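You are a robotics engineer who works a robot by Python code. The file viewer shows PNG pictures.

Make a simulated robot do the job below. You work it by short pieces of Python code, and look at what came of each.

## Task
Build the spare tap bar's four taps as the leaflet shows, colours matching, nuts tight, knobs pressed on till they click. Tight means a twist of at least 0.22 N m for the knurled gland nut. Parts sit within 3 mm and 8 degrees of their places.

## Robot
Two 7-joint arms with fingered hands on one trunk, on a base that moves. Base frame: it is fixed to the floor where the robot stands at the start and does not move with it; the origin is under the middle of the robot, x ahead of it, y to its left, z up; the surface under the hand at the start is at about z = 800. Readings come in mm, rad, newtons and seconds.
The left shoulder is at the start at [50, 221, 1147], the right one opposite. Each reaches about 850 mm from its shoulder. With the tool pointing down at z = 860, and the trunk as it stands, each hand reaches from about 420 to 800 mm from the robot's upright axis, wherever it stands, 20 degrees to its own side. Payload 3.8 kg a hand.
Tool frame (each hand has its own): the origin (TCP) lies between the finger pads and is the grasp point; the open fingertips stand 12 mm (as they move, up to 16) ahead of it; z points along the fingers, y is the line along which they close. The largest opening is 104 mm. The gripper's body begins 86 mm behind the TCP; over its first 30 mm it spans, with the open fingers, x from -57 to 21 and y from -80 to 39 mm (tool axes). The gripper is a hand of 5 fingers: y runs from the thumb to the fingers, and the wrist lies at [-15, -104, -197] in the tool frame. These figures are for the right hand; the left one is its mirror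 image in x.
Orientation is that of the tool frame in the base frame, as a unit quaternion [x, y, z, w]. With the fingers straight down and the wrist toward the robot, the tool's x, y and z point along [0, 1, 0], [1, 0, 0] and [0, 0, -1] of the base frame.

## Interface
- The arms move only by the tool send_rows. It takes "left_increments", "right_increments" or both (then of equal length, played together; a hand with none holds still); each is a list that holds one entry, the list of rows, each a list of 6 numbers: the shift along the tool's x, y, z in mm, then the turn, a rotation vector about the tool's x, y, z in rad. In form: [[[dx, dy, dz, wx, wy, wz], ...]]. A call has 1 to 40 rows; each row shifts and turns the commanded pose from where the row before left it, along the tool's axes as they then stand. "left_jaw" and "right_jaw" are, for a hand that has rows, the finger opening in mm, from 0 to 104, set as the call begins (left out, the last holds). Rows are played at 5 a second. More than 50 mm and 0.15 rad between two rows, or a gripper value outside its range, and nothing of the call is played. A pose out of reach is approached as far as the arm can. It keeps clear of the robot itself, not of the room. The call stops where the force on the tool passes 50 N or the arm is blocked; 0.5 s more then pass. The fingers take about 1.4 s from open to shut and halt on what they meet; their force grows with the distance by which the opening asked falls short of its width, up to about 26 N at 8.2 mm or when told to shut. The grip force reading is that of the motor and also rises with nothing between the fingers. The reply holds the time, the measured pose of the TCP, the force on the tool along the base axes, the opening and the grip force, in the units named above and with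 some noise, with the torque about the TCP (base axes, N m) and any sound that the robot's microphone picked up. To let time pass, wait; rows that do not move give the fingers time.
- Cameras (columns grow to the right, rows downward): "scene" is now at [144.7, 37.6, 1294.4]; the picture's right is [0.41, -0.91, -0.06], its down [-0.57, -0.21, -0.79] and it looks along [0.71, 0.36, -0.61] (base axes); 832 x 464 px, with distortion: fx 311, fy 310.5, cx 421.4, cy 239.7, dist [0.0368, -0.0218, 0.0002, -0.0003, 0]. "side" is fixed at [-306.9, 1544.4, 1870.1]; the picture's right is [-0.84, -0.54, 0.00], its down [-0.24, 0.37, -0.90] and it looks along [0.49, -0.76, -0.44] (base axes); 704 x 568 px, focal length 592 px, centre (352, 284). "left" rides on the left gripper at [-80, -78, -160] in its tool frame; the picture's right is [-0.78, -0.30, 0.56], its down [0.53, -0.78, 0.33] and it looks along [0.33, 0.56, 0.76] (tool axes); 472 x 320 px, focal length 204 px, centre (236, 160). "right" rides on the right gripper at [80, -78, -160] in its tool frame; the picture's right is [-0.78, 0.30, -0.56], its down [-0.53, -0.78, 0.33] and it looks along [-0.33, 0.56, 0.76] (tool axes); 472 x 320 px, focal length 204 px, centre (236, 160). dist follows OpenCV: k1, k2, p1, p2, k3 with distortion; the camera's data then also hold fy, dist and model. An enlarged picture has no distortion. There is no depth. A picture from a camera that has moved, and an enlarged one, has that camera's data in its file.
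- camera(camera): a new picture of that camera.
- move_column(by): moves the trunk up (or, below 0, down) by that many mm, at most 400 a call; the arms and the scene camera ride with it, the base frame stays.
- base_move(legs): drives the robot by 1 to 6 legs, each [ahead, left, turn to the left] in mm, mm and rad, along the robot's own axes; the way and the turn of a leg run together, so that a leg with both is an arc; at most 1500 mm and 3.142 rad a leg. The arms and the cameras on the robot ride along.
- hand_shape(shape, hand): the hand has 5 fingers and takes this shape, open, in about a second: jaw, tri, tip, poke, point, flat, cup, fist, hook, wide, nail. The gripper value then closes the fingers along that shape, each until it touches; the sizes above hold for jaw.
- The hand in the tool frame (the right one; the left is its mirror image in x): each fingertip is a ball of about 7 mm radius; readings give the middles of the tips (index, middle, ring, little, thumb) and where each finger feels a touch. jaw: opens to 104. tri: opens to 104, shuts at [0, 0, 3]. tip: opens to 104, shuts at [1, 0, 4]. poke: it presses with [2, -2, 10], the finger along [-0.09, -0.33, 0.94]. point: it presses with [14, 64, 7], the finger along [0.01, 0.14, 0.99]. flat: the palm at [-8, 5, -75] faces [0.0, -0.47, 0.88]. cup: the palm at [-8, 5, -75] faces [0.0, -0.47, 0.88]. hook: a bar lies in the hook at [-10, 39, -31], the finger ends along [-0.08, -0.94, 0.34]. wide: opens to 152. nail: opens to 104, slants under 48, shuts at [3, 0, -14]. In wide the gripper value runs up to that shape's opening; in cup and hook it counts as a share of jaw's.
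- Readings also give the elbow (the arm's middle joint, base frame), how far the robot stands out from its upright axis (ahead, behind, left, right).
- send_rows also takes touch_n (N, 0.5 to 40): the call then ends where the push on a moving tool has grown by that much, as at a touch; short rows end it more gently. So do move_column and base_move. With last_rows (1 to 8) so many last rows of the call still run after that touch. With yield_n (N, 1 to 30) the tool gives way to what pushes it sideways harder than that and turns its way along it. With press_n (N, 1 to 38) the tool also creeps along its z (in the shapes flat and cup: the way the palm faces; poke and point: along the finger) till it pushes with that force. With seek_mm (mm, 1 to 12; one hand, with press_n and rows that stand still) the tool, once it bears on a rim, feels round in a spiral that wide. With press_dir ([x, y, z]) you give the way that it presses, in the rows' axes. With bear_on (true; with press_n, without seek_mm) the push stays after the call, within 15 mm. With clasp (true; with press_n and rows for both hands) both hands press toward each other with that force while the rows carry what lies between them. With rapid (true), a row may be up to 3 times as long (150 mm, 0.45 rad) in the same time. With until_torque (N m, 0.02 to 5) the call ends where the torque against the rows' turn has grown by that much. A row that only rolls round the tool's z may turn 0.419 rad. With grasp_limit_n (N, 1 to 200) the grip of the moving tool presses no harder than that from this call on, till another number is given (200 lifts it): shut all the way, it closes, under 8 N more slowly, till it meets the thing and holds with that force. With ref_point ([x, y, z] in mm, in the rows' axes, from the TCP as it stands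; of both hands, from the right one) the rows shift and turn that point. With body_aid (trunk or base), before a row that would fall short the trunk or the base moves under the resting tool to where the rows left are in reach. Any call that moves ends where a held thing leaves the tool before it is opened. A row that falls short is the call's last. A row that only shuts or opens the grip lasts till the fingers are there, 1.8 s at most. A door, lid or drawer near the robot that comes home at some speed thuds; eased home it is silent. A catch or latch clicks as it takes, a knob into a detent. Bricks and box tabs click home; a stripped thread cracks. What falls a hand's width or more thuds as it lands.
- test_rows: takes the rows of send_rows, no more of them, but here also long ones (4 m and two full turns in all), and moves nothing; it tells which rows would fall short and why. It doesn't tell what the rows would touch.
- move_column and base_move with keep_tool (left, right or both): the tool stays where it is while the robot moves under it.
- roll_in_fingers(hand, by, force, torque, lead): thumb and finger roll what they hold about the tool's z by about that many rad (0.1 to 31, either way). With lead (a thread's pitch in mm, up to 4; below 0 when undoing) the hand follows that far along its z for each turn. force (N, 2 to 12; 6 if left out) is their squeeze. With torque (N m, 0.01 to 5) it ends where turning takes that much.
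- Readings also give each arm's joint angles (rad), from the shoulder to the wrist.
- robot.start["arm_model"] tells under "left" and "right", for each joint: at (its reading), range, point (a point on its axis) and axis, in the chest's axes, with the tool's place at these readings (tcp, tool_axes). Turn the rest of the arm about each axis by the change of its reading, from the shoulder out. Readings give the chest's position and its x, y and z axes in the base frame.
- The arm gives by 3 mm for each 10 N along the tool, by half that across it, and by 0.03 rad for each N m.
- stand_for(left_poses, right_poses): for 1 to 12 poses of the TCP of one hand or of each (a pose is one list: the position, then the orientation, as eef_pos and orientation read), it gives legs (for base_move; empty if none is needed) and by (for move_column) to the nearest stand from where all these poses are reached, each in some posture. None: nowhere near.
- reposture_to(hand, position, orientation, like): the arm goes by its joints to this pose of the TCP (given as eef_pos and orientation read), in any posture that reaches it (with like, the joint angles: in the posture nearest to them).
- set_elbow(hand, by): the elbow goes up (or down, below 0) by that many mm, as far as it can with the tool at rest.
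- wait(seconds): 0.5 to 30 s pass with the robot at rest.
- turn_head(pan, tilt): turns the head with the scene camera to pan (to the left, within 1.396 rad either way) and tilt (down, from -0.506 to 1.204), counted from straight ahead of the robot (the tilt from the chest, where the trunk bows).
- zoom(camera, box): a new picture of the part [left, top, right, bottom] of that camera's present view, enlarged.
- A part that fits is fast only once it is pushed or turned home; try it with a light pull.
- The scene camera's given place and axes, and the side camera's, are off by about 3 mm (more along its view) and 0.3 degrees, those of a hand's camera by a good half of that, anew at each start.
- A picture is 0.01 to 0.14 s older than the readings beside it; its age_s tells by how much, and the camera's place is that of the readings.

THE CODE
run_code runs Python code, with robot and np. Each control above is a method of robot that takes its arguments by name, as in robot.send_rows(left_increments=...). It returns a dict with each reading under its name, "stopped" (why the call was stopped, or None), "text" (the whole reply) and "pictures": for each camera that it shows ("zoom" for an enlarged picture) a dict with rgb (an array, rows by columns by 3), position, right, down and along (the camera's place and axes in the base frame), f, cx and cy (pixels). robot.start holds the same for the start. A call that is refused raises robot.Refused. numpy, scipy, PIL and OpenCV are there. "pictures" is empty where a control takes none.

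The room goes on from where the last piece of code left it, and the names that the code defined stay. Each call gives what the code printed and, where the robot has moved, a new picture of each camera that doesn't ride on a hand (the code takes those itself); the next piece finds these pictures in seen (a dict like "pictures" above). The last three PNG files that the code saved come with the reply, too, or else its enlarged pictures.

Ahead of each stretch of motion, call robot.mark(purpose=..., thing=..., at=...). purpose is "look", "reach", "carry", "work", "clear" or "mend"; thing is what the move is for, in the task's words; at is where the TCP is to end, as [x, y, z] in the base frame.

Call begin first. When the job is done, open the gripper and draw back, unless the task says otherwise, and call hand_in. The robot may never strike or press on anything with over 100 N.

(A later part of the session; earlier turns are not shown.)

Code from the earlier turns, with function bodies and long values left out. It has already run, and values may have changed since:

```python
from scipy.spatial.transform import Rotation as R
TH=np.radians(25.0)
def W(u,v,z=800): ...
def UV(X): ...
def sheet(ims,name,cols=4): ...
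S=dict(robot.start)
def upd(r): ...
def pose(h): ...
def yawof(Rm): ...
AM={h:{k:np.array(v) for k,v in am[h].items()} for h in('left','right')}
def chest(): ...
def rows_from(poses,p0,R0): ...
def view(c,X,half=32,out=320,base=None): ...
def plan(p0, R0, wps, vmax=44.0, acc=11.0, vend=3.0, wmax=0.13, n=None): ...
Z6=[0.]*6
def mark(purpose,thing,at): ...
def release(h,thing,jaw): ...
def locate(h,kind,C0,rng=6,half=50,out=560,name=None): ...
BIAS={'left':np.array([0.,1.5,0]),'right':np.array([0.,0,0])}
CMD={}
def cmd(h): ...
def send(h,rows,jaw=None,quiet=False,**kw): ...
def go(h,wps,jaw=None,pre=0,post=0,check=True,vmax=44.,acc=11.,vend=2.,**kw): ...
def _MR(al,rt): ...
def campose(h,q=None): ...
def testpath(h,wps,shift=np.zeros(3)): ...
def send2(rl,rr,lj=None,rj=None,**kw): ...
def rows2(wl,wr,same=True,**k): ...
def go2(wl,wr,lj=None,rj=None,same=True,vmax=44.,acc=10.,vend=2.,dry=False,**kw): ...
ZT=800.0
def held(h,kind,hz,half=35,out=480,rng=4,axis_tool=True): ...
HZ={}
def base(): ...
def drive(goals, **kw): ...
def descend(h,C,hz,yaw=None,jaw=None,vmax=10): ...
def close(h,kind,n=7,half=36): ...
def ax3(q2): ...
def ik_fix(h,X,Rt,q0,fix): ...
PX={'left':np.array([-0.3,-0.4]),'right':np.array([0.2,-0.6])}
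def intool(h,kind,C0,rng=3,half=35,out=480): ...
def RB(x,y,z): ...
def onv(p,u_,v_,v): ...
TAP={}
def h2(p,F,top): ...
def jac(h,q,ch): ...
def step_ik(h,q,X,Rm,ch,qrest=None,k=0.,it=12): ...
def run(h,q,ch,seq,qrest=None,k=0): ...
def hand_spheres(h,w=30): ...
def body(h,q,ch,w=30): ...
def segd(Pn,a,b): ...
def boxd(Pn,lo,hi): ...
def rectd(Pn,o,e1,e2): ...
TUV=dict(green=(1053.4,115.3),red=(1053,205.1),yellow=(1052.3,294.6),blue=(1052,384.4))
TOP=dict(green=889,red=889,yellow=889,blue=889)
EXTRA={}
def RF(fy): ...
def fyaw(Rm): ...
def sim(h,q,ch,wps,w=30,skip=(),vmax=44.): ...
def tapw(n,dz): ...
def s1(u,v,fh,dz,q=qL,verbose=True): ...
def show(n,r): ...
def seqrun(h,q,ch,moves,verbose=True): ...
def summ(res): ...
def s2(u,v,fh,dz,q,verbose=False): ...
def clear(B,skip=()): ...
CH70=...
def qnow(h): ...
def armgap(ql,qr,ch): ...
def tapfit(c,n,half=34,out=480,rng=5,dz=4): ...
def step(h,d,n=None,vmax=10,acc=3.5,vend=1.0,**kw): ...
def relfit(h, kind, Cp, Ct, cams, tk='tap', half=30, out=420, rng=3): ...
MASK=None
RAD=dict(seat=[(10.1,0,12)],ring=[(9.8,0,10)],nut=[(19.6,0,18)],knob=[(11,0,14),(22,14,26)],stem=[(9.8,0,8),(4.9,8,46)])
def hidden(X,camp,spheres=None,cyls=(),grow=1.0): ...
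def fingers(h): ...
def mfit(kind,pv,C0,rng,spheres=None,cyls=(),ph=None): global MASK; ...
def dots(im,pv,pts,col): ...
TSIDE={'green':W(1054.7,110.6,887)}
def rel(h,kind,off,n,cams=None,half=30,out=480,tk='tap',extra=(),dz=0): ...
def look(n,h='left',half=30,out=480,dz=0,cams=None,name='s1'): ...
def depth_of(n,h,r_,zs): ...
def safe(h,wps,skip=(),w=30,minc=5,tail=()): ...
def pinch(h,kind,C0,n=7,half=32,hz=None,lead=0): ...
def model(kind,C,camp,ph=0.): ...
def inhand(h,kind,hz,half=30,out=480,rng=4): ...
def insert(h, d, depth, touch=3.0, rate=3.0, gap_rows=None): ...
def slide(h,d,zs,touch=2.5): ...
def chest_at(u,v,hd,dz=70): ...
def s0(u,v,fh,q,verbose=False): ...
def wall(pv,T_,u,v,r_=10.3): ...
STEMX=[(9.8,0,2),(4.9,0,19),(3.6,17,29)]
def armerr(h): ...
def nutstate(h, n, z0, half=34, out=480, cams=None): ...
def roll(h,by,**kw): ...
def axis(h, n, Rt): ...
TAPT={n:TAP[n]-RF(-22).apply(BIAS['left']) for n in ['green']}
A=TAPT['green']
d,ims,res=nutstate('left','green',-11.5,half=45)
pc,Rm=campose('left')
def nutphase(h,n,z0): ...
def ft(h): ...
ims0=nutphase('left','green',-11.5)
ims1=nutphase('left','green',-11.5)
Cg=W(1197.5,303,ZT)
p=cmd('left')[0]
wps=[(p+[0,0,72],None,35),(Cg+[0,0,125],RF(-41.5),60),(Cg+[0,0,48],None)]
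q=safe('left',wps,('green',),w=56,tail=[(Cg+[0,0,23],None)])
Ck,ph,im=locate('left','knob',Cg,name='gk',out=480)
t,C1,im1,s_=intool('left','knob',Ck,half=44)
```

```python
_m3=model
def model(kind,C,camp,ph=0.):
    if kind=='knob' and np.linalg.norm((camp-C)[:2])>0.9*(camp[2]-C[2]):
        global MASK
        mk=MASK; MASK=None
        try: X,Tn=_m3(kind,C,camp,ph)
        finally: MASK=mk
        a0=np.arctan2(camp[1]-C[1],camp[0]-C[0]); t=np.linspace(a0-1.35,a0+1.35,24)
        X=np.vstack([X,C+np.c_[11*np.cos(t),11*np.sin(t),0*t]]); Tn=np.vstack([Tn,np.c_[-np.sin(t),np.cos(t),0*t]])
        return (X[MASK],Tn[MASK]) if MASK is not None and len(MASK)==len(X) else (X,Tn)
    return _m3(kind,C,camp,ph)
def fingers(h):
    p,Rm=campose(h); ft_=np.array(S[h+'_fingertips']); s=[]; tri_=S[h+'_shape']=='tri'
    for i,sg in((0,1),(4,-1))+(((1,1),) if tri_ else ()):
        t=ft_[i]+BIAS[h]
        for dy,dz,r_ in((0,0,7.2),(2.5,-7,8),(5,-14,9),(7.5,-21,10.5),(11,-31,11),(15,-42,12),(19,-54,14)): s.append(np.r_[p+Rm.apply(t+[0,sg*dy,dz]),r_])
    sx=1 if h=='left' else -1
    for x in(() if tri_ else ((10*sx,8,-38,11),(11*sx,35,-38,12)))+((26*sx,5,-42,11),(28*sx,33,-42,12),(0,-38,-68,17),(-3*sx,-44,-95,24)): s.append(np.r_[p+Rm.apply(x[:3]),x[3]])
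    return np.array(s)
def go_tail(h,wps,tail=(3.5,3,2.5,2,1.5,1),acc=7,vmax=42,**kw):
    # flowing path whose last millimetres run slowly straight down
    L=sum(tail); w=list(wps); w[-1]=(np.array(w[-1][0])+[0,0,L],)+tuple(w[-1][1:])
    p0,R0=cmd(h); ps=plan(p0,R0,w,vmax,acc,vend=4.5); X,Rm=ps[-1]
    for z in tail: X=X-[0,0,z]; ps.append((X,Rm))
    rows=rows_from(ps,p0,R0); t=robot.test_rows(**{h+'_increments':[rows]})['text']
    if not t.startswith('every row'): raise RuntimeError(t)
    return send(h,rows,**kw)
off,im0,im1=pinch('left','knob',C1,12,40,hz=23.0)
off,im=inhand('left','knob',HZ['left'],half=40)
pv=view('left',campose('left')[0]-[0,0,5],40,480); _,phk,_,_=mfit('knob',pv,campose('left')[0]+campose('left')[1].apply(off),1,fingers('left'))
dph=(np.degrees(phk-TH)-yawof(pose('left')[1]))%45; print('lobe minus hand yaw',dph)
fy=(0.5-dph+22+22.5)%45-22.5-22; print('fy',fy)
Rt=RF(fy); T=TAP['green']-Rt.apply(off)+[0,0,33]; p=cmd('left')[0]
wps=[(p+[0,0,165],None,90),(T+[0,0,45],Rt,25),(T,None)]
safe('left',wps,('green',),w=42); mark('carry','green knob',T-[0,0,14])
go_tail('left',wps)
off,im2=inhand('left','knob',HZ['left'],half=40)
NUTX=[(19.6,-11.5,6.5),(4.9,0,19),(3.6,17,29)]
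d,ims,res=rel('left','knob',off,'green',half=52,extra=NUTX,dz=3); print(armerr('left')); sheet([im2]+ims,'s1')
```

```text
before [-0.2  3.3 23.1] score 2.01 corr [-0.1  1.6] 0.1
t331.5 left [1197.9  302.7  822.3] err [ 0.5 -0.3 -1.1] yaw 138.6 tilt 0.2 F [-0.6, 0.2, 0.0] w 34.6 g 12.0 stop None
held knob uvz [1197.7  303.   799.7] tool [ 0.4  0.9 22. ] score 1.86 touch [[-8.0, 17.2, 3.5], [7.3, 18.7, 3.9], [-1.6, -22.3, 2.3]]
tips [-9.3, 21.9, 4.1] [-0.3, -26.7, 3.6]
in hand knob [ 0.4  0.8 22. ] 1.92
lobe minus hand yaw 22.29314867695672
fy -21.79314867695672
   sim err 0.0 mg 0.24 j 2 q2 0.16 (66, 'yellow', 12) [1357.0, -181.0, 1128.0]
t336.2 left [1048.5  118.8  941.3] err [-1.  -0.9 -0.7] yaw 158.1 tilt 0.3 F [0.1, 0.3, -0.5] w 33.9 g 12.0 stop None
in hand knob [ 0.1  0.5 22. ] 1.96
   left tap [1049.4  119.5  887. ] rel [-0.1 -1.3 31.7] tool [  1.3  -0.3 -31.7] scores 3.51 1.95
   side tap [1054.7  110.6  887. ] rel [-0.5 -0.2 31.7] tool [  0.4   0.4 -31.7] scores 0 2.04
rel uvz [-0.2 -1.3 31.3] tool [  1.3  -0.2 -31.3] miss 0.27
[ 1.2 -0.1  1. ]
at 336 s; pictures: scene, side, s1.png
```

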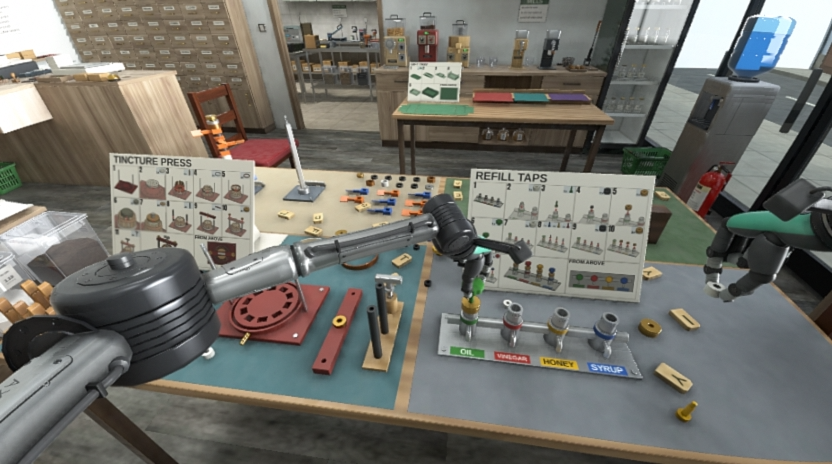

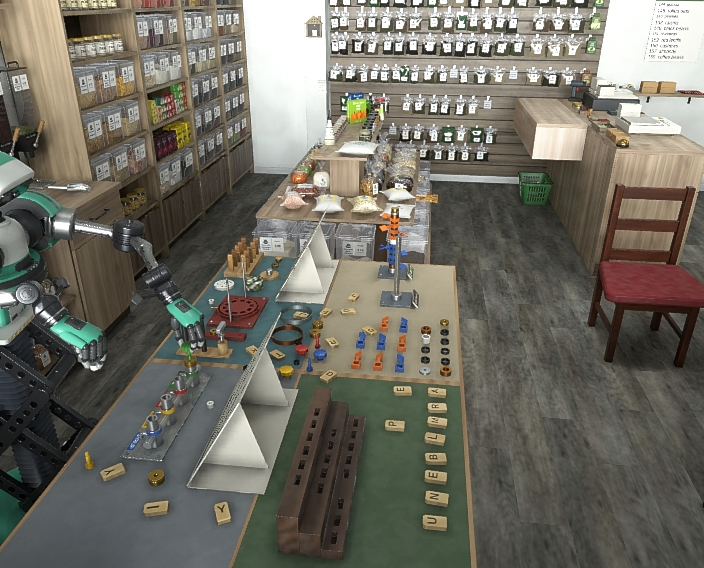

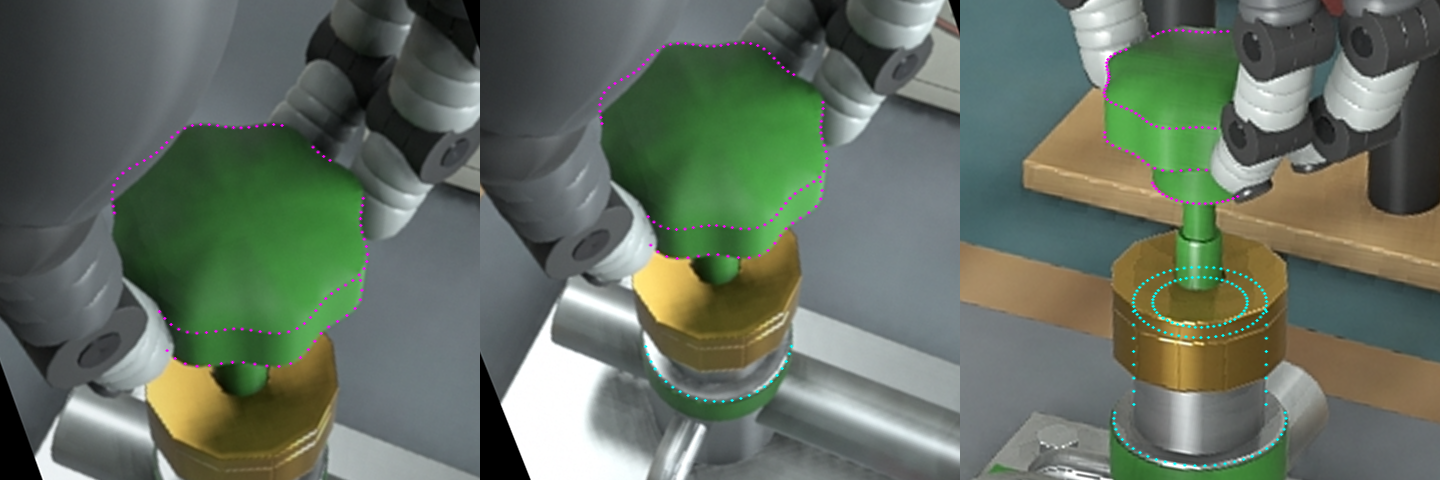

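```python
import inspect
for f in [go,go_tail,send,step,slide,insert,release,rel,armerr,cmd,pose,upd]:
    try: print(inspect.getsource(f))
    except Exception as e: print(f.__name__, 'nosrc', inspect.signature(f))
print(pose('left'), cmd('left'))
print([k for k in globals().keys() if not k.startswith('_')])
```

```text
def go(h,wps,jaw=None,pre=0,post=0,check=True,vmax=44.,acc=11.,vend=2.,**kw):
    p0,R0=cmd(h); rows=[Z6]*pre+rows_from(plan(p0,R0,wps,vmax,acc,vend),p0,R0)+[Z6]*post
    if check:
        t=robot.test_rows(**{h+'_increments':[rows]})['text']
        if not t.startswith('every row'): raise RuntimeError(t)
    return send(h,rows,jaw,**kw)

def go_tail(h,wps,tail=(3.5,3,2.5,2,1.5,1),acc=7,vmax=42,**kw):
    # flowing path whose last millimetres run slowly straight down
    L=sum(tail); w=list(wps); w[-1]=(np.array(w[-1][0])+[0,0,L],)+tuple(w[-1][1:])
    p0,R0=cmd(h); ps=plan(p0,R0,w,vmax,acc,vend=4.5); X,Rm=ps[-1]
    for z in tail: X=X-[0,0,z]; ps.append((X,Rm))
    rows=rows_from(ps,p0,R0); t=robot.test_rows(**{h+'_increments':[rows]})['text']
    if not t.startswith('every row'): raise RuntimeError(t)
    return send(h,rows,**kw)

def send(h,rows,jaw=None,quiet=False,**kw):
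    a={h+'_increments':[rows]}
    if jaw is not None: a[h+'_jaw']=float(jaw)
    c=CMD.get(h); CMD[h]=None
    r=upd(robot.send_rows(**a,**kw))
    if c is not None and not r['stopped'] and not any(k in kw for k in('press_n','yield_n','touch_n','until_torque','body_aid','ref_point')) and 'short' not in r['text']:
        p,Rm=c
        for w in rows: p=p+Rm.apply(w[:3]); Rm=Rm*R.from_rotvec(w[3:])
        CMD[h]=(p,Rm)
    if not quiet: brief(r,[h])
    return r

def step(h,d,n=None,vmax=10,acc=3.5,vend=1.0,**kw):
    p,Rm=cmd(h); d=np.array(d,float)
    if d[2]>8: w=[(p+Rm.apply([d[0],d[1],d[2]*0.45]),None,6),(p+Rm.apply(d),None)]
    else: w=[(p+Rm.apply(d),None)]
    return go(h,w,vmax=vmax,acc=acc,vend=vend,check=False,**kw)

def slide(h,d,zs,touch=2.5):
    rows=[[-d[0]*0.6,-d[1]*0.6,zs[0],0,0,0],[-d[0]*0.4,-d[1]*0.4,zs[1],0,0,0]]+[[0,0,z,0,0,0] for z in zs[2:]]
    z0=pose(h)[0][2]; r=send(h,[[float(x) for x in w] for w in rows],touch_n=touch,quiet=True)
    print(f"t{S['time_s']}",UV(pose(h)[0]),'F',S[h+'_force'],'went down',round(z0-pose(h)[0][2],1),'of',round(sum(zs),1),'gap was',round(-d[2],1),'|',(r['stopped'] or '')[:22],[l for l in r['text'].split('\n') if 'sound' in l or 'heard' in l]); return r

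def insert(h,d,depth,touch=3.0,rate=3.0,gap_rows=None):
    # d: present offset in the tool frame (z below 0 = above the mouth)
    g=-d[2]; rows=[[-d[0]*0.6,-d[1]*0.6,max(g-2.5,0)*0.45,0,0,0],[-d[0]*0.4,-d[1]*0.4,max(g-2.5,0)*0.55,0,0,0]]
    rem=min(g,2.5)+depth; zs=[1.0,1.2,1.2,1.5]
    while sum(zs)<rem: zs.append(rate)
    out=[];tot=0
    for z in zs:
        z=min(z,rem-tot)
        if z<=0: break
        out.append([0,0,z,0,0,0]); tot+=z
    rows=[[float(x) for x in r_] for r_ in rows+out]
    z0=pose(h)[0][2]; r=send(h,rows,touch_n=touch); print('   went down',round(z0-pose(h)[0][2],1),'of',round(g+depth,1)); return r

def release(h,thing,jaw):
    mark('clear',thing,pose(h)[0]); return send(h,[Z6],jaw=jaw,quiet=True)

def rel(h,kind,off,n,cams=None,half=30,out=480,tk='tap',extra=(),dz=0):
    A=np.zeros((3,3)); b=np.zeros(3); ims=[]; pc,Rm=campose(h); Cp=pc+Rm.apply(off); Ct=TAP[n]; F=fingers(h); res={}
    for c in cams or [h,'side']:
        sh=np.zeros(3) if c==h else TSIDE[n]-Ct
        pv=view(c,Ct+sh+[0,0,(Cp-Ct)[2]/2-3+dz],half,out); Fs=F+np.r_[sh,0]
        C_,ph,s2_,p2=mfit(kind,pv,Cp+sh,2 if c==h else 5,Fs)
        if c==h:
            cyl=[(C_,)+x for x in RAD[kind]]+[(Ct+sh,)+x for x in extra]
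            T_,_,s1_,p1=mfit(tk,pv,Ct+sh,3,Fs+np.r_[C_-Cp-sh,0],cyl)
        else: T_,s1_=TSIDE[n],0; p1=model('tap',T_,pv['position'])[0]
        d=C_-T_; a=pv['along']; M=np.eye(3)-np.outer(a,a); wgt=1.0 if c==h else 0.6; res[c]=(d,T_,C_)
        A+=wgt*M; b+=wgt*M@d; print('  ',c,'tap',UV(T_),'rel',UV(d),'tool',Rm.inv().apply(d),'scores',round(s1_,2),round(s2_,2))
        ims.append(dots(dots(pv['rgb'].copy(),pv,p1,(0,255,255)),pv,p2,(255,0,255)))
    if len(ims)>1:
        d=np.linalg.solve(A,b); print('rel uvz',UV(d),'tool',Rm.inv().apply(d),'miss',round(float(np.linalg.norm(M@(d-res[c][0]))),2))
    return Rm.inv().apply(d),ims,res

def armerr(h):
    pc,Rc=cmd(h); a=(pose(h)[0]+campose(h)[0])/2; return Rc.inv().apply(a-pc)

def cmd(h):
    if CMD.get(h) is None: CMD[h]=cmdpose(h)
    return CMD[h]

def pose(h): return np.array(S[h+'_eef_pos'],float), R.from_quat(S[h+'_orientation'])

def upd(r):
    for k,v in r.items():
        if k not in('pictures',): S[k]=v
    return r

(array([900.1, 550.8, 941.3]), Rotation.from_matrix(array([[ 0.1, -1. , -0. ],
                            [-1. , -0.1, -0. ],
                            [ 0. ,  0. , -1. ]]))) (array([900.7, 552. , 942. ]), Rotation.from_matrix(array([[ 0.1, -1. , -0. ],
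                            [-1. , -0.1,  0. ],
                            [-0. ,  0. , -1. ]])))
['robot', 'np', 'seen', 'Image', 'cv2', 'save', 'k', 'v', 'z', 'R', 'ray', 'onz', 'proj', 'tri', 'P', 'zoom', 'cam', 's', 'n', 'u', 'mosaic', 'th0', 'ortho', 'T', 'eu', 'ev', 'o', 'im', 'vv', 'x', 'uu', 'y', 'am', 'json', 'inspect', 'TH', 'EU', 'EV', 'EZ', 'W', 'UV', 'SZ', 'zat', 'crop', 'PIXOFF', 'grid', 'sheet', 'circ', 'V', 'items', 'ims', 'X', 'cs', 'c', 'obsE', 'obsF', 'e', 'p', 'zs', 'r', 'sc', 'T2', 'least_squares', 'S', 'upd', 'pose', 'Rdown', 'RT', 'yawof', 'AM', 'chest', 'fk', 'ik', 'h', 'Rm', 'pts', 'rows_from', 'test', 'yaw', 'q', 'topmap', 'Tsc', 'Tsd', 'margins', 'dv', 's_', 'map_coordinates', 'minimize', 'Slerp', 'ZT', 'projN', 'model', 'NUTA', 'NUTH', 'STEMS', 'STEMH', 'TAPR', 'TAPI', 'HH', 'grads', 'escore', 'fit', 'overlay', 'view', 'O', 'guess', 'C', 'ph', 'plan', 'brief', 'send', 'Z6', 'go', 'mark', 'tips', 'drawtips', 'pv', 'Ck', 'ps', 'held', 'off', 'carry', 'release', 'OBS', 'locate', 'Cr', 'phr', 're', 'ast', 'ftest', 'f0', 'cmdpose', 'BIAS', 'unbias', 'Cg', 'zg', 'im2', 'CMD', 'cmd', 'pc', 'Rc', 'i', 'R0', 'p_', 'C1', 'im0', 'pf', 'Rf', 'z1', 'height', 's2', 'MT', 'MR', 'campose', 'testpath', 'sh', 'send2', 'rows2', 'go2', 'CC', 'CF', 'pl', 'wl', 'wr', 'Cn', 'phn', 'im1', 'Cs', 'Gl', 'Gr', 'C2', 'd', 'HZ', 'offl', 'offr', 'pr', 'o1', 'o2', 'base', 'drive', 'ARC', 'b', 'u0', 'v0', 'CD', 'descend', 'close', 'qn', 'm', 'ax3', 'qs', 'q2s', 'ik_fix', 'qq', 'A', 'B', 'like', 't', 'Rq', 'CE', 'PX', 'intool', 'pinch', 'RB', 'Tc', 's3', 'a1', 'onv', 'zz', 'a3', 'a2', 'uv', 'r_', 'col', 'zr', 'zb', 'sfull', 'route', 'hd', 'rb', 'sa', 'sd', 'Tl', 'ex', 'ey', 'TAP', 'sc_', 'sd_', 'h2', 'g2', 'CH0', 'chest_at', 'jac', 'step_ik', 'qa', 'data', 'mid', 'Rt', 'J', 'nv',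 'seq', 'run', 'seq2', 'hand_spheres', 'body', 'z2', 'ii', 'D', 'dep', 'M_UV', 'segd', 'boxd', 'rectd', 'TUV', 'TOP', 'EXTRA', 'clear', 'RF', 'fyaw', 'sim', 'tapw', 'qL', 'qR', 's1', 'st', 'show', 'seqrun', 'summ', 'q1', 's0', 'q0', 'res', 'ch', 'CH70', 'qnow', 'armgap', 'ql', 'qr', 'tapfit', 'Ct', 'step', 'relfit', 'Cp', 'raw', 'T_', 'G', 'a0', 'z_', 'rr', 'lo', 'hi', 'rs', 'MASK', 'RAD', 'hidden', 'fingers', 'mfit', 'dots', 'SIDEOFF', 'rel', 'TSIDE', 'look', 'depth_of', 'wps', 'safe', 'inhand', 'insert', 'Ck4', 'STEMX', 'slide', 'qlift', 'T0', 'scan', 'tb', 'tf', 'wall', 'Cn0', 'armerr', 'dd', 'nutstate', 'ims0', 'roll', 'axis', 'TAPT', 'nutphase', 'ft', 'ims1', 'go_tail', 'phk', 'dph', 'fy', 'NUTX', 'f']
at 336 s; pictures: none, as the robot has not moved
```

```python
print(off, HZ, STEMX, NUTX, RAD)
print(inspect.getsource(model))
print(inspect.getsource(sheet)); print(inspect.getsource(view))
d,ims,res=rel('left','knob',off,'green',half=45,extra=NUTX)
print(d, armerr('left'))
sheet(ims)
```

```text
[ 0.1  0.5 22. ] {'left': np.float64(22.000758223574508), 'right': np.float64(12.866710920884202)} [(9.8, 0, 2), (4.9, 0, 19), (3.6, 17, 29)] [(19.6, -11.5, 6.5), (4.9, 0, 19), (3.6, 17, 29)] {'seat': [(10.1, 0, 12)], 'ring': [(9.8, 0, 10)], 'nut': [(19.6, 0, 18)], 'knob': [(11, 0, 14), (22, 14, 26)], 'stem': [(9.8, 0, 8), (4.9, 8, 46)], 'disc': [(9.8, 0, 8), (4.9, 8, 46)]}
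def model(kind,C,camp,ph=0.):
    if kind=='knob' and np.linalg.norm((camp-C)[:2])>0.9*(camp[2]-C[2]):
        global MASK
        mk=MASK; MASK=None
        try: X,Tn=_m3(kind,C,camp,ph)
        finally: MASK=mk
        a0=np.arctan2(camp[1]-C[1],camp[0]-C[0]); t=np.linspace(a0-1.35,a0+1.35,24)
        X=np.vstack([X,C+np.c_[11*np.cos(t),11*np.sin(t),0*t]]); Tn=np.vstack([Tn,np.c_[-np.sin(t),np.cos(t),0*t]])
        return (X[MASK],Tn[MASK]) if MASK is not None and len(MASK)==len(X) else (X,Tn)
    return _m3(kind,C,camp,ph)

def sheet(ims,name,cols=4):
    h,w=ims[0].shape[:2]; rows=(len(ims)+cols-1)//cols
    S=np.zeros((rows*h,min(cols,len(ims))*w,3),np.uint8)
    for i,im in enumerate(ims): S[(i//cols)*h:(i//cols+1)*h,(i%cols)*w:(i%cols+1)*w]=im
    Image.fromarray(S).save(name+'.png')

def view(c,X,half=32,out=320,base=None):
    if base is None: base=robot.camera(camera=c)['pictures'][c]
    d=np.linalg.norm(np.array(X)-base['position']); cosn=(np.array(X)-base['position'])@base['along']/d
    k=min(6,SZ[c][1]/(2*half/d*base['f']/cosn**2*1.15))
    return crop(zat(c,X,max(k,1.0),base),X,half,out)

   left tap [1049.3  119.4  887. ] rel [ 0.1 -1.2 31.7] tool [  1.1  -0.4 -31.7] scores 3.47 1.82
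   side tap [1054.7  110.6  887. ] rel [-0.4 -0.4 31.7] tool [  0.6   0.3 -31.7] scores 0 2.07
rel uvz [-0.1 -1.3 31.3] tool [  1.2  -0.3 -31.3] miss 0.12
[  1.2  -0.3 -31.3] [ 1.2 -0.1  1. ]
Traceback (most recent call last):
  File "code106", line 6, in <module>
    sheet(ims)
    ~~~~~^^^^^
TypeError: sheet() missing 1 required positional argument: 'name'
at 336 s; pictures: 976_zoom.png, 978_zoom.png
```

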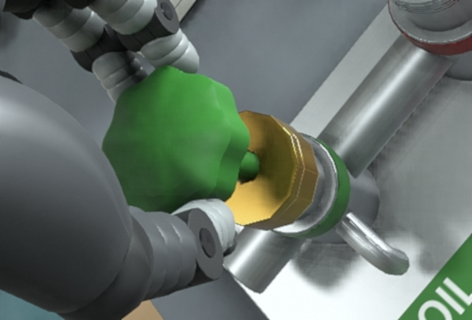

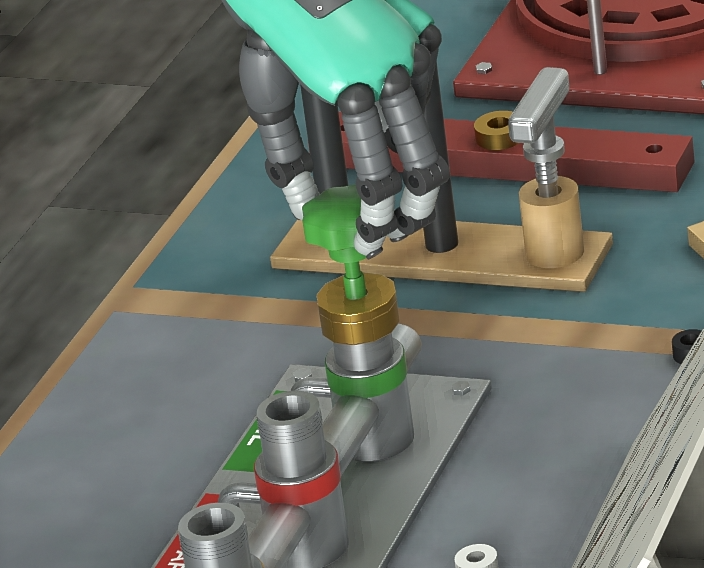

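```python
r=slide('left',np.array([0.7,-0.15,-31.3]),[0.6,0.7,1,1.2,1.5,2,2,2,1.5,1],touch=4)
print(r['text'])
d,ims,res=rel('left','knob',off,'green',half=45,extra=NUTX)
print(d,armerr('left'))
```

```text
t338.4 [1048.7  119.2  928.4] F [-0.5, 0.0, 1.0] went down 12.9 of 13.5 gap was 31.3 |  []
time_s: 338.4
left_eef_pos: [900.1, 551.2, 928.4]
left_orientation: [0.726, -0.688, -0.001, 0.003]
left_force: [-0.5, 0.0, 1.0]
left_ft_torque: [0.01, -0.02, 0.0]
left_grip_width: 33.2
left_grasp_force: 12.1
left_shape: tri
left_fingertips: [[-9.3, 21.9, 4.1], [8.6, 23.1, 3.9], [24.9, -4.4, -66.1], [37.4, -6.4, -70.9], [-1.3, -26.9, 3.2]]
left_touch: [[-7.3, 17.8, 3.2], [7.3, 19.4, 3.8], -, -, [-1.6, -21.2, 2.3]]
left_joint angles: [1.393, 0.173, -1.501, 1.279, 0.922, -0.998, 0.707]
left_elbow: [1301.3, 404.9, 1147.1]
right_eef_pos: [855.0, 876.3, 1073.4]
right_orientation: [0.859, -0.512, 0.001, 0.001]
right_force: [-1.0, 0.0, 0.3]
right_ft_torque: [0.01, 0.01, 0.04]
right_grip_width: 12.3
right_grasp_force: 6.6
right_shape: tip
right_fingertips: [[1.2, 11.6, 3.7], [-7.8, -2.1, -59.5], [-24.7, -4.0, -65.1], [-36.5, -4.5, -70.6], [-0.6, -16.6, 3.3]]
right_touch: [[0.9, 8.6, 3.7], -, -, -, [1.1, -10.5, 2.7]]
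right_joint angles: [0.955, 1.772, -0.787, 2.133, -1.747, 1.033, -2.552]
right_elbow: [1142.1, 1197.8, 1257.2]
left joints allow a turn about the tool's z of: [1.222, -1.396]
trunk travel left (down, up): [-294.0, 163.0]
robot x, y, heading: [1434.9, 778.6, -2.563]
stands out: [632.0, 388.0, 340.0, 580.0]
chest position: [1442.6, 782.9, 1221.2]
chest axes: [[-0.8353, -0.5452, -0.0716], [0.5466, -0.8374, 0.0001], [-0.06, -0.0391, 0.9974]]
head pan, tilt: [0.002, 0.552]
   left tap [1049.7  120.4  887. ] rel [ 0.4 -0.3 19.6] tool [  0.2  -0.5 -19.6] scores 3.35 2.04
   side tap [1054.7  110.6  887. ] rel [ 0.4  0.1 19.6] tool [ -0.2  -0.2 -19.6] scores 0 2.03
rel uvz [ 0.4 -0.3 19.4] tool [  0.2  -0.5 -19.4] miss 0.12
[  0.2  -0.5 -19.4] [ 0.6 -0.4 -0.5]
at 338 s; pictures: scene, side, 984_zoom.png, 986_zoom.png
```

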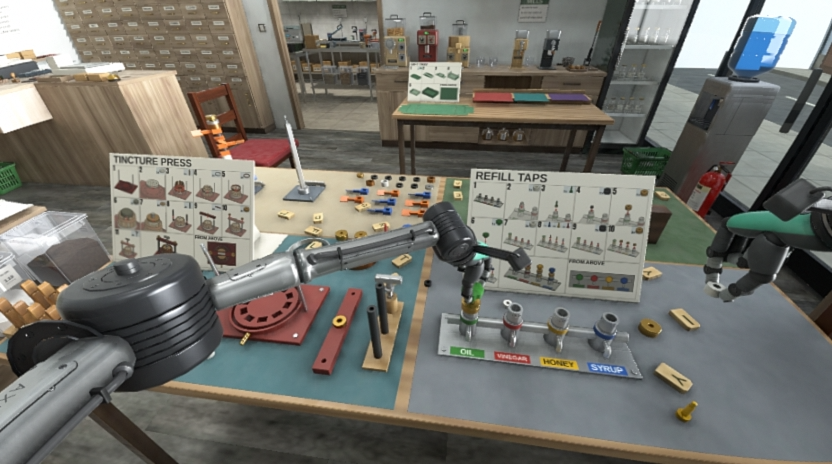

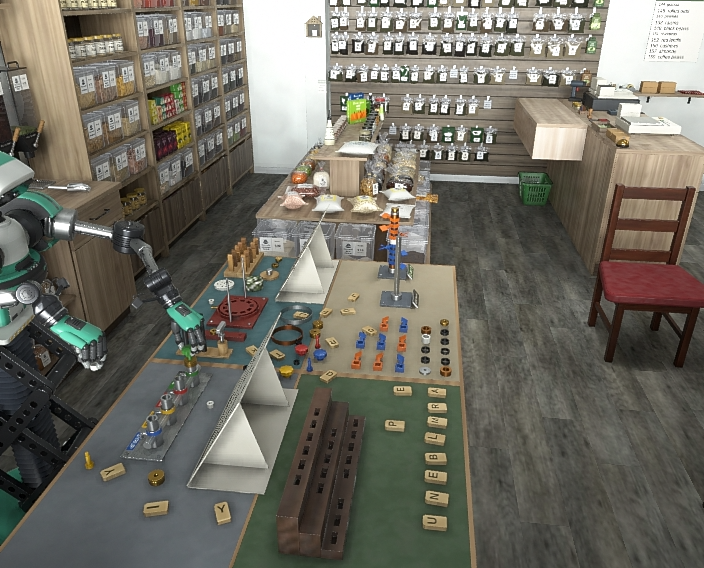

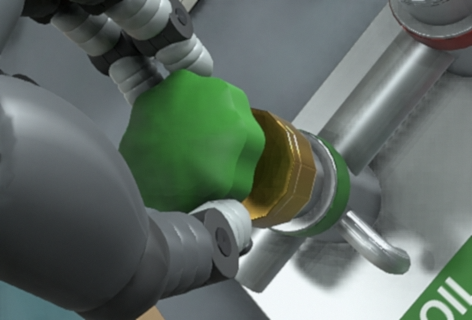

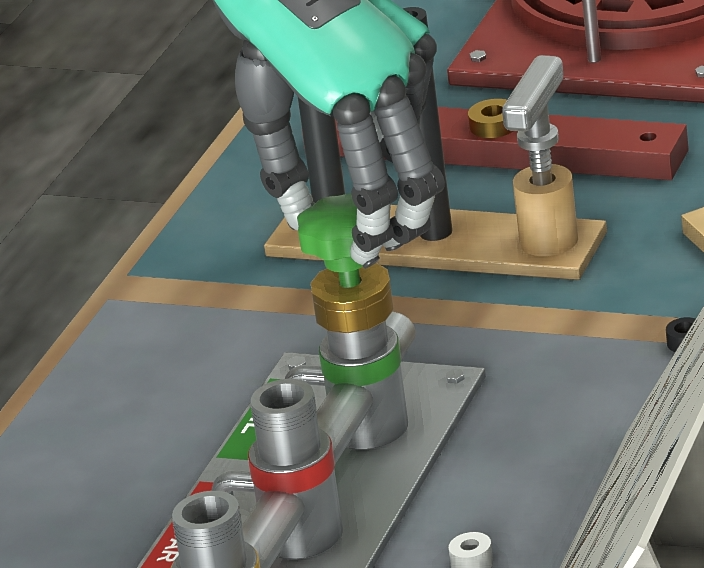

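```python
p=pose('left')[0]; mark('work','green knob',p-[0,0,3])
r=send('left',[[0,0,z,0,0,0] for z in (0.3,0.5,0.8,1,1,1,1,1,1,1)],jaw=0,grasp_limit_n=22,touch_n=16)
print(r['text'])
d,ims,res=rel('left','knob',off,'green',half=45,extra=NUTX)
print(d,armerr('left'))
```

```text
t340.7 left [1048.4  120.7  926.8] err  yaw 158.1 tilt 0.5 F [1.1, -0.2, 14.2] w 30.4 g 21.8 stop None
    heard: snap
time_s: 340.7
left_eef_pos: [899.2, 552.5, 926.8]
left_orientation: [0.726, -0.688, -0.003, 0.003]
left_force: [1.1, -0.2, 14.2]
left_ft_torque: [0.03, -0.1, 0.02]
left_grip_width: 30.4
left_grasp_force: 21.8
left_shape: tri
left_fingertips: [[-10.1, 21.8, 4.1], [8.6, 23.1, 3.9], [24.9, -4.4, -66.1], [36.6, -5.2, -69.7], [-0.3, -26.3, 2.8]]
left_touch: [[-7.7, 18.2, 4.4], [7.5, 19.3, 4.7], -, -, [0.2, -21.7, 3.5]]
left_joint angles: [1.386, 0.168, -1.501, 1.269, 0.916, -0.99, 0.705]
left_elbow: [1300.5, 404.8, 1148.7]
right_eef_pos: [856.6, 877.3, 1073.8]
right_orientation: [0.859, -0.512, 0.001, 0.002]
right_force: [-0.2, -1.0, -0.1]
right_ft_torque: [-0.01, 0.01, 0.01]
right_grip_width: 12.4
right_grasp_force: 7.3
right_shape: tip
right_fingertips: [[1.2, 11.6, 3.7], [-7.8, -2.1, -59.5], [-24.7, -4.0, -65.1], [-36.5, -4.5, -70.6], [1.2, -16.0, 3.4]]
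right_touch: [[2.4, 8.2, 4.6], -, -, -, [1.8, -10.9, 3.0]]
right_joint angles: [0.955, 1.77, -0.787, 2.133, -1.749, 1.033, -2.552]
right_elbow: [1142.1, 1197.8, 1257.2]
left joints allow a turn about the tool's z of: [1.222, -1.222]
trunk travel left (down, up): [-294.0, 163.0]
robot x, y, heading: [1434.9, 778.6, -2.563]
stands out: [632.0, 389.0, 340.0, 579.0]
chest position: [1444.7, 784.8, 1222.3]
chest axes: [[-0.8354, -0.5452, -0.07], [0.5466, -0.8374, -0.0003], [-0.0584, -0.0385, 0.9975]]
head pan, tilt: [0.002, 0.552]
heard: snap
   left tap [1049.2  120.7  887. ] rel [-0.4 -0.4 17.6] tool [  0.5   0.4 -17.6] scores 3.42 1.97
   side tap [1054.7  110.6  887. ] rel [ 0.7 -1.  17.6] tool [  0.6  -0.9 -17.6] scores 0 1.99
rel uvz [ 0.1 -0.1 18.4] tool [  0.1   0.  -18.4] miss 0.19
[  0.1   0.  -18.4] [-0.3  0.4 -7.7]
at 341 s; pictures: scene, side, 999_zoom.png, 1001_zoom.png
```

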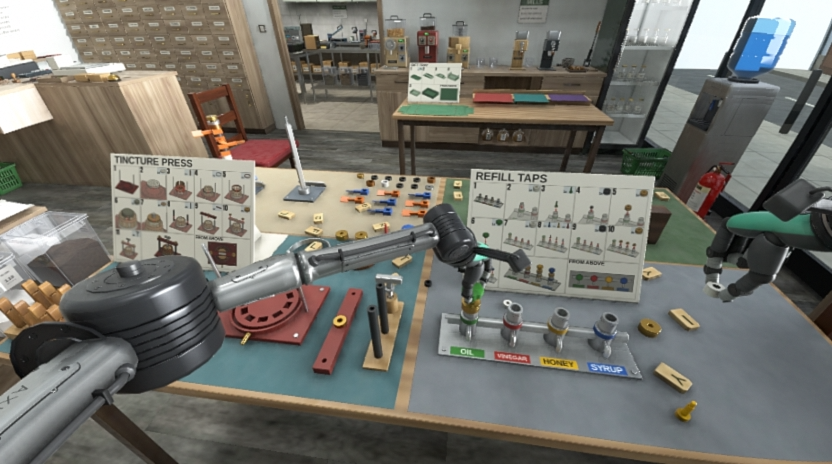

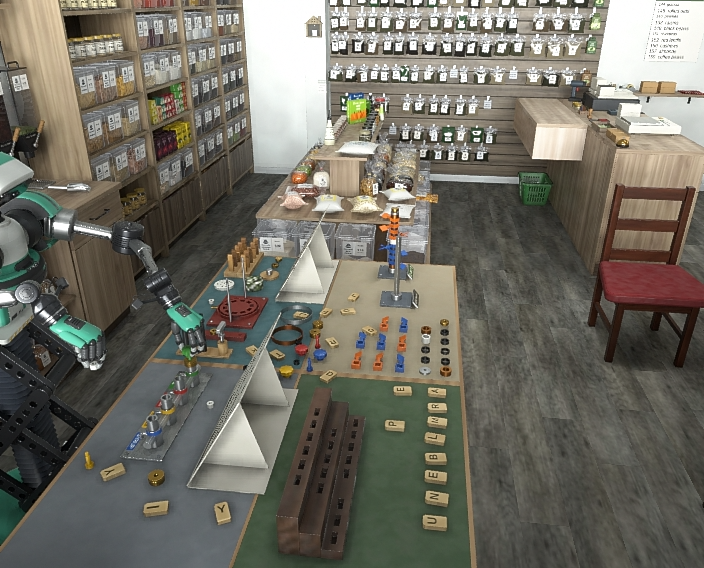

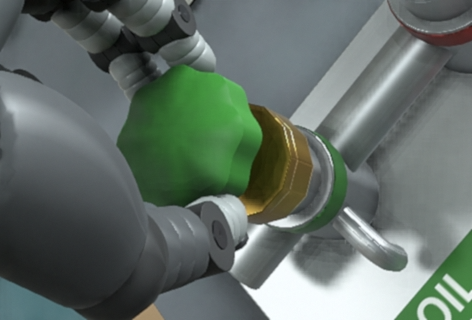

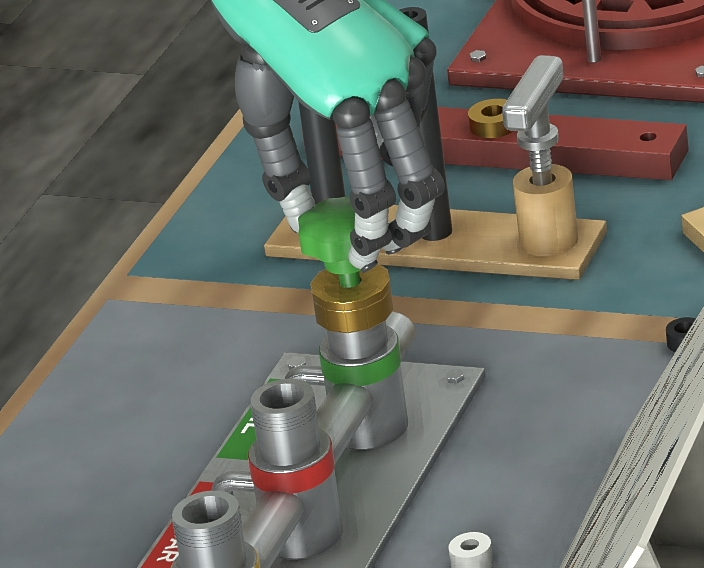

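```python
p=pose('left')[0]; mark('work','green knob',p+[0,0,1])
r=send('left',[[0,0,-z,0,0,0] for z in (1.5,2.5,2.5,1.7,1.0,0.6)]+[Z6]*2)
print([l for l in r['text'].split('\n') if 'force' in l or 'mean' in l or 'heard' in l])
d,ims,res=rel('left','knob',off,'green',half=45,extra=NUTX)
print(d,armerr('left'))
```

```text
t342.4 left [1048.7  119.9  928.1] err [-0.7 -0.3 -0.7] yaw 158.0 tilt 0.2 F [-0.5, 0.2, -3.7] w 29.9 g 22.1 stop None
['left_force: [-0.5, 0.2, -3.7]', 'left_mean force: [0.38, -0.05, -3.25]', 'left_grasp_force: 22.1', 'right_force: [-0.4, 0.7, 0.2]', 'right_mean force: [-0.07, 0.33, 0.31]', 'right_grasp_force: 6.9']
   left tap [1047.6  119.2  887. ] rel [ 0.9  0.2 20.3] tool [ -0.4  -0.7 -20.3] scores 3.21 2.06
   side tap [1054.7  110.6  887. ] rel [-1.3  3.  20.3] tool [ -2.2   2.4 -20.3] scores 0 2.04
rel uvz [-0.  -0.2 18.3] tool [  0.3  -0.  -18.3] miss 0.23
[  0.3  -0.  -18.3] [0.8 0.3 0.1]
at 342 s; pictures: scene, side, 1014_zoom.png, 1016_zoom.png
```

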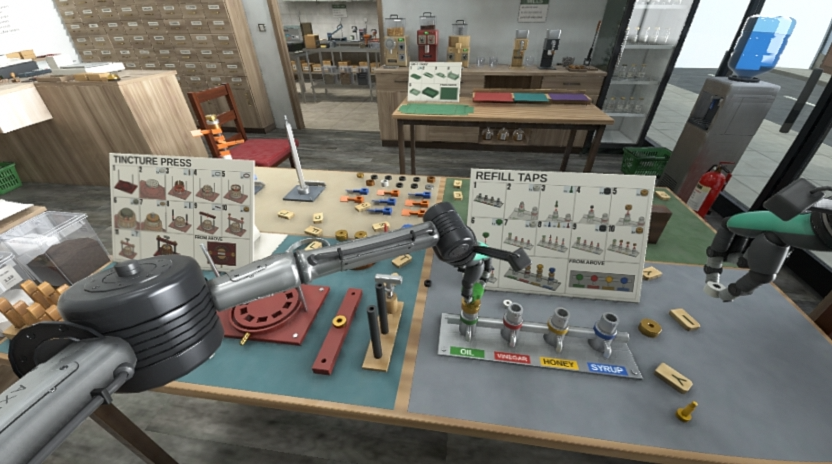

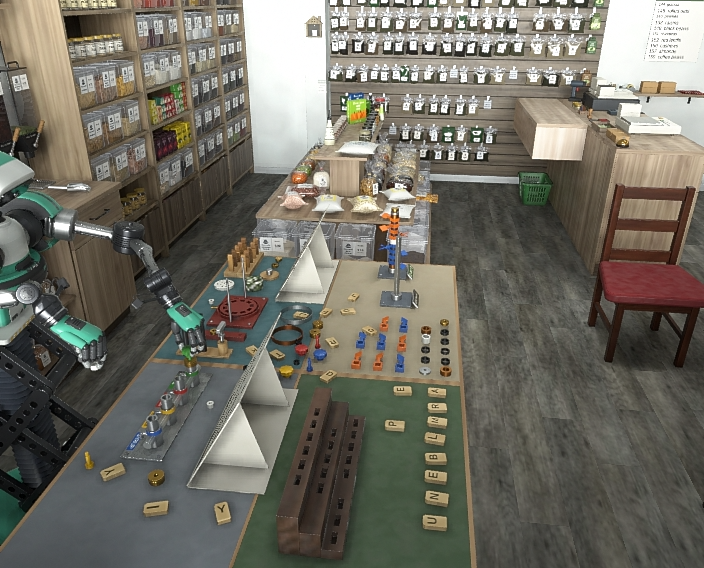

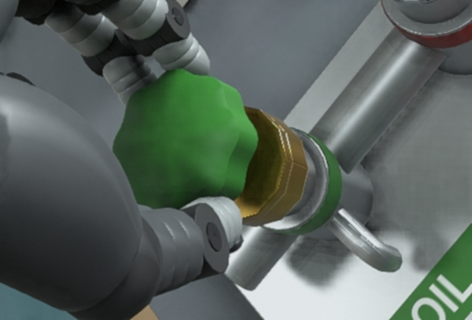

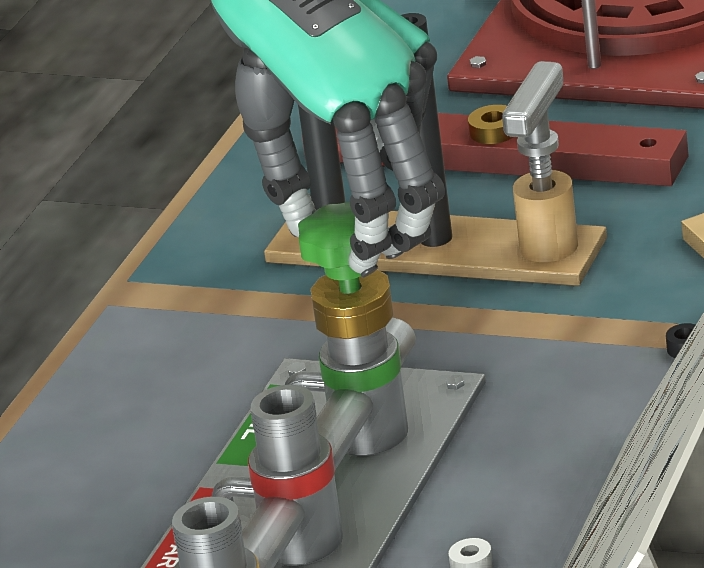

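```python
print(TOP,EXTRA,TUV,{k:UV(v) for k,v in TAP.items()},{k:UV(v) for k,v in TSIDE.items()},PX,BIAS)
```

```text
{'green': 916, 'red': 889, 'yellow': 889, 'blue': 889} {} {'green': (1054, 117), 'red': (1053.2, 207), 'yellow': (1052.4, 297), 'blue': (1051.6, 387)} {'green': array([1048.7,  119.6,  887. ]), 'red': array([1049.4,  209. ,  887. ]), 'yellow': array([1048.6,  299. ,  887. ]), 'blue': array([1047.8,  389. ,  887. ])} {'green': array([1054.7,  110.6,  887. ]), 'red': array([1054.2,  200.9,  887. ]), 'yellow': array([1053.5,  291. ,  887. ]), 'blue': array([1052.9,  381.3,  887. ])} {'left': array([-0.2, -0.3]), 'right': array([ 0.2, -0.6])} {'left': array([0.1, 2. , 0. ]), 'right': array([-1.2,  2.8,  0. ])}
at 342 s; pictures: none, as the robot has not moved
```

```python
TOP['green']=934
for n,uv in dict(red=(1048.5,209.8),yellow=(1047.8,299.8),blue=(1047.2,389.9)).items():
    TAP[n]=W(*uv,887); TAPT[n]=W(uv[0]+1.9,uv[1]-0.7,887)
for n in TUV: TUV[n]=tuple(UV(TAPT[n])[:2])
p,Rm=cmd('left')
wB=W(1184,-405.5,800)
wps=[(p+[0,0,95],Rm,70),(W(1190,-200,1030),RF(5),120),(wB+[0,0,150],RF(20),70),(wB+[0,0,58],RF(20))]
q,r=sim('left',qnow('left'),chest(),wps,w=56,skip=('green',)); show('to wB',r)
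q,r=sim('left',q,chest(),[(wB+[0,0,14],RF(20))],w=36); show('down',r)
qwB=q; print(q)
print(CH70, chest(), chest_at(1630,99.5,-171.85))
```

```text
to wB err 0.0 mg 0.4 j 4 q2 1.45 (31, 'redbase', 0) [1590.0, -412.0, 1181.0]
   down err 0.0 mg 0.86 j 4 q2 1.35 (3, 'redbase', 0) [1577.0, -408.0, 1166.0]
[ 1.1  1.3 -1.5  1.6  0.8 -0.6  0.9]
(array([  -3.1,   -0.7, 1222.3]), array([[ 1. ,  0. ,  0.1],
       [-0. ,  1. ,  0. ],
       [-0.1, -0. ,  1. ]])) (array([1441.3,  783.3, 1221.6]), array([[-0.8,  0.5, -0.1],
       [-0.5, -0.8, -0. ],
       [-0.1,  0. ,  1. ]])) (array([1437.4,  781.3, 1222.3]), array([[-0.8,  0.5, -0.1],
       [-0.5, -0.8, -0. ],
       [-0.1, -0. ,  1. ]]))
at 342 s; pictures: none, as the robot has not moved
```

```python
def qtraj(h,q,ch,wps,vmax=44.):
    X,Rt,_,_,_=jac(h,q,ch); ps=plan(X,R.from_matrix(Rt),wps,vmax=vmax,acc=11); Q=[np.array(q)]
    for X,Rm in ps:
        q,e=step_ik(h,q,X,Rm.as_matrix(),ch); Q.append(q)
    return np.array(Q)
np.set_printoptions(precision=2,suppress=True)
for um,fm,zz,fe in [(1190,5,1030,20),(1120,5,1035,20),(1100,15,1035,35),(1150,20,1030,40),(1150,0,1030,10)]:
    wps=[(p+[0,0,95],Rm,70),(W(um,-200,zz),RF(fm),120),(wB+[0,0,200],RF(fe),70),(wB+[0,0,58],RF(fe))]
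    q,r=sim('left',qnow('left'),chest(),wps,w=56,skip=('green',)); show(str((um,fm,zz,fe)),r)
    Q=qtraj('left',qnow('left'),chest(),wps); print('    maxstep',np.abs(np.diff(Q,axis=0)).max(0),len(Q),Q[-1])
    q,r=sim('left',q,chest(),[(wB+[0,0,14],RF(fe))],w=36); show('down',r)
print(AM['left']['range'])
```

```text
(1190, 5, 1030, 20) err 0.0 mg 0.39 j 4 q2 1.47 (31, 'redbase', 0) [1590.0, -412.0, 1181.0]
    maxstep [0.05 0.13 0.04 0.15 0.06 0.11 0.11] 22 [ 1.18  1.37 -1.51  1.67  0.92 -0.68  0.86]
   down err 0.0 mg 0.86 j 4 q2 1.35 (3, 'redbase', 0) [1577.0, -408.0, 1166.0]
   (1120, 5, 1035, 20) err 0.0 mg 0.58 j 2 q2 1.46 (31, 'redbase', 0) [1590.0, -412.0, 1181.0]
    maxstep [0.06 0.12 0.04 0.12 0.06 0.11 0.09] 22 [ 1.17  1.37 -1.5   1.67  0.92 -0.68  0.86]
   down err 0.0 mg 0.86 j 4 q2 1.35 (3, 'redbase', 0) [1577.0, -408.0, 1166.0]
   (1100, 15, 1035, 35) err 0.0 mg 0.58 j 2 q2 1.41 (31, 'redbase', 0) [1580.0, -410.0, 1177.0]
    maxstep [0.06 0.11 0.04 0.09 0.06 0.11 0.12] 22 [ 1.18  1.33 -1.51  1.71  0.75 -0.87  1.22]
   down err 0.0 mg 0.82 j 4 q2 1.31 (6, 'redbase', 0) [1567.0, -405.0, 1162.0]
   (1150, 20, 1030, 40) err 0.0 mg 0.5 j 4 q2 1.39 (32, 'redbase', 0) [1575.0, -409.0, 1175.0]
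    maxstep [0.06 0.12 0.04 0.12 0.06 0.11 0.14] 22 [ 1.19  1.31 -1.52  1.71  0.72 -0.94  1.32]
   down err 0.0 mg 0.82 j 4 q2 1.3 (7, 'redbase', 1) [1562.0, -403.0, 1160.0]
   (1150, 0, 1030, 10) err 0.0 mg 0.53 j 4 q2 1.47 (28, 'redbase', 0) [1593.0, -413.0, 1182.0]
    maxstep [0.06 0.13 0.04 0.13 0.05 0.11 0.08] 22 [ 1.17  1.38 -1.49  1.63  1.12 -0.59  0.53]
   down err 0.0 mg 0.9 j 4 q2 1.36 (1, 'redbase', 0) [1580.0, -408.0, 1167.0]
[[-1.15  2.97]
 [-0.4   2.57]
 [-2.57  2.57]
 [ 0.03  2.51]
 [-2.86  2.86]
 [-2.01  2.01]
 [-3.    3.  ]]
at 342 s; pictures: none, as the robot has not moved
```

```python
np.set_printoptions(precision=1,suppress=True)
release('left','green knob',58)
print(S['left_grip_width'],S['left_force'])
p,Rm=cmd('left')
wps=[(p+[0,0,95],Rm,70),(W(1120,-200,1035),RF(12),120),(wB+[0,0,205],RF(30),70),(wB+[0,0,58],RF(30))]
safe('left',wps,skip=('green',),w=58)
mark('reach','white seat',wB+[0,0,14])
go('left',wps)
upd(robot.hand_shape(shape='tip',hand='left')); CMD['left']=None
C,ph,im=locate('left','seat',wB,rng=8)
im2=view('side',TSIDE['green']+[0,0,15],50,560)['rgb']
sheet([im,im2],'s1')
```

```text
58.9 [0.4, 0.1, 0.1]
   sim err 0.0 mg 0.58 j 2 q2 1.43 (31, 'redbase', 0) [1584.0, -411.0, 1179.0]
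t348.7 left [1182.4 -405.5  858.9] err [-1.6 -0.   0.9] yaw -150.3 tilt 0.2 F [-0.5, 0.0, -0.4] w 58.9 g 0.1 stop None
seen seat [1180.7 -407.3  800. ] phase -24.4 score 3.6 vs guess [-3.3 -1.8]
at 350 s; pictures: scene, side, s1.png
```

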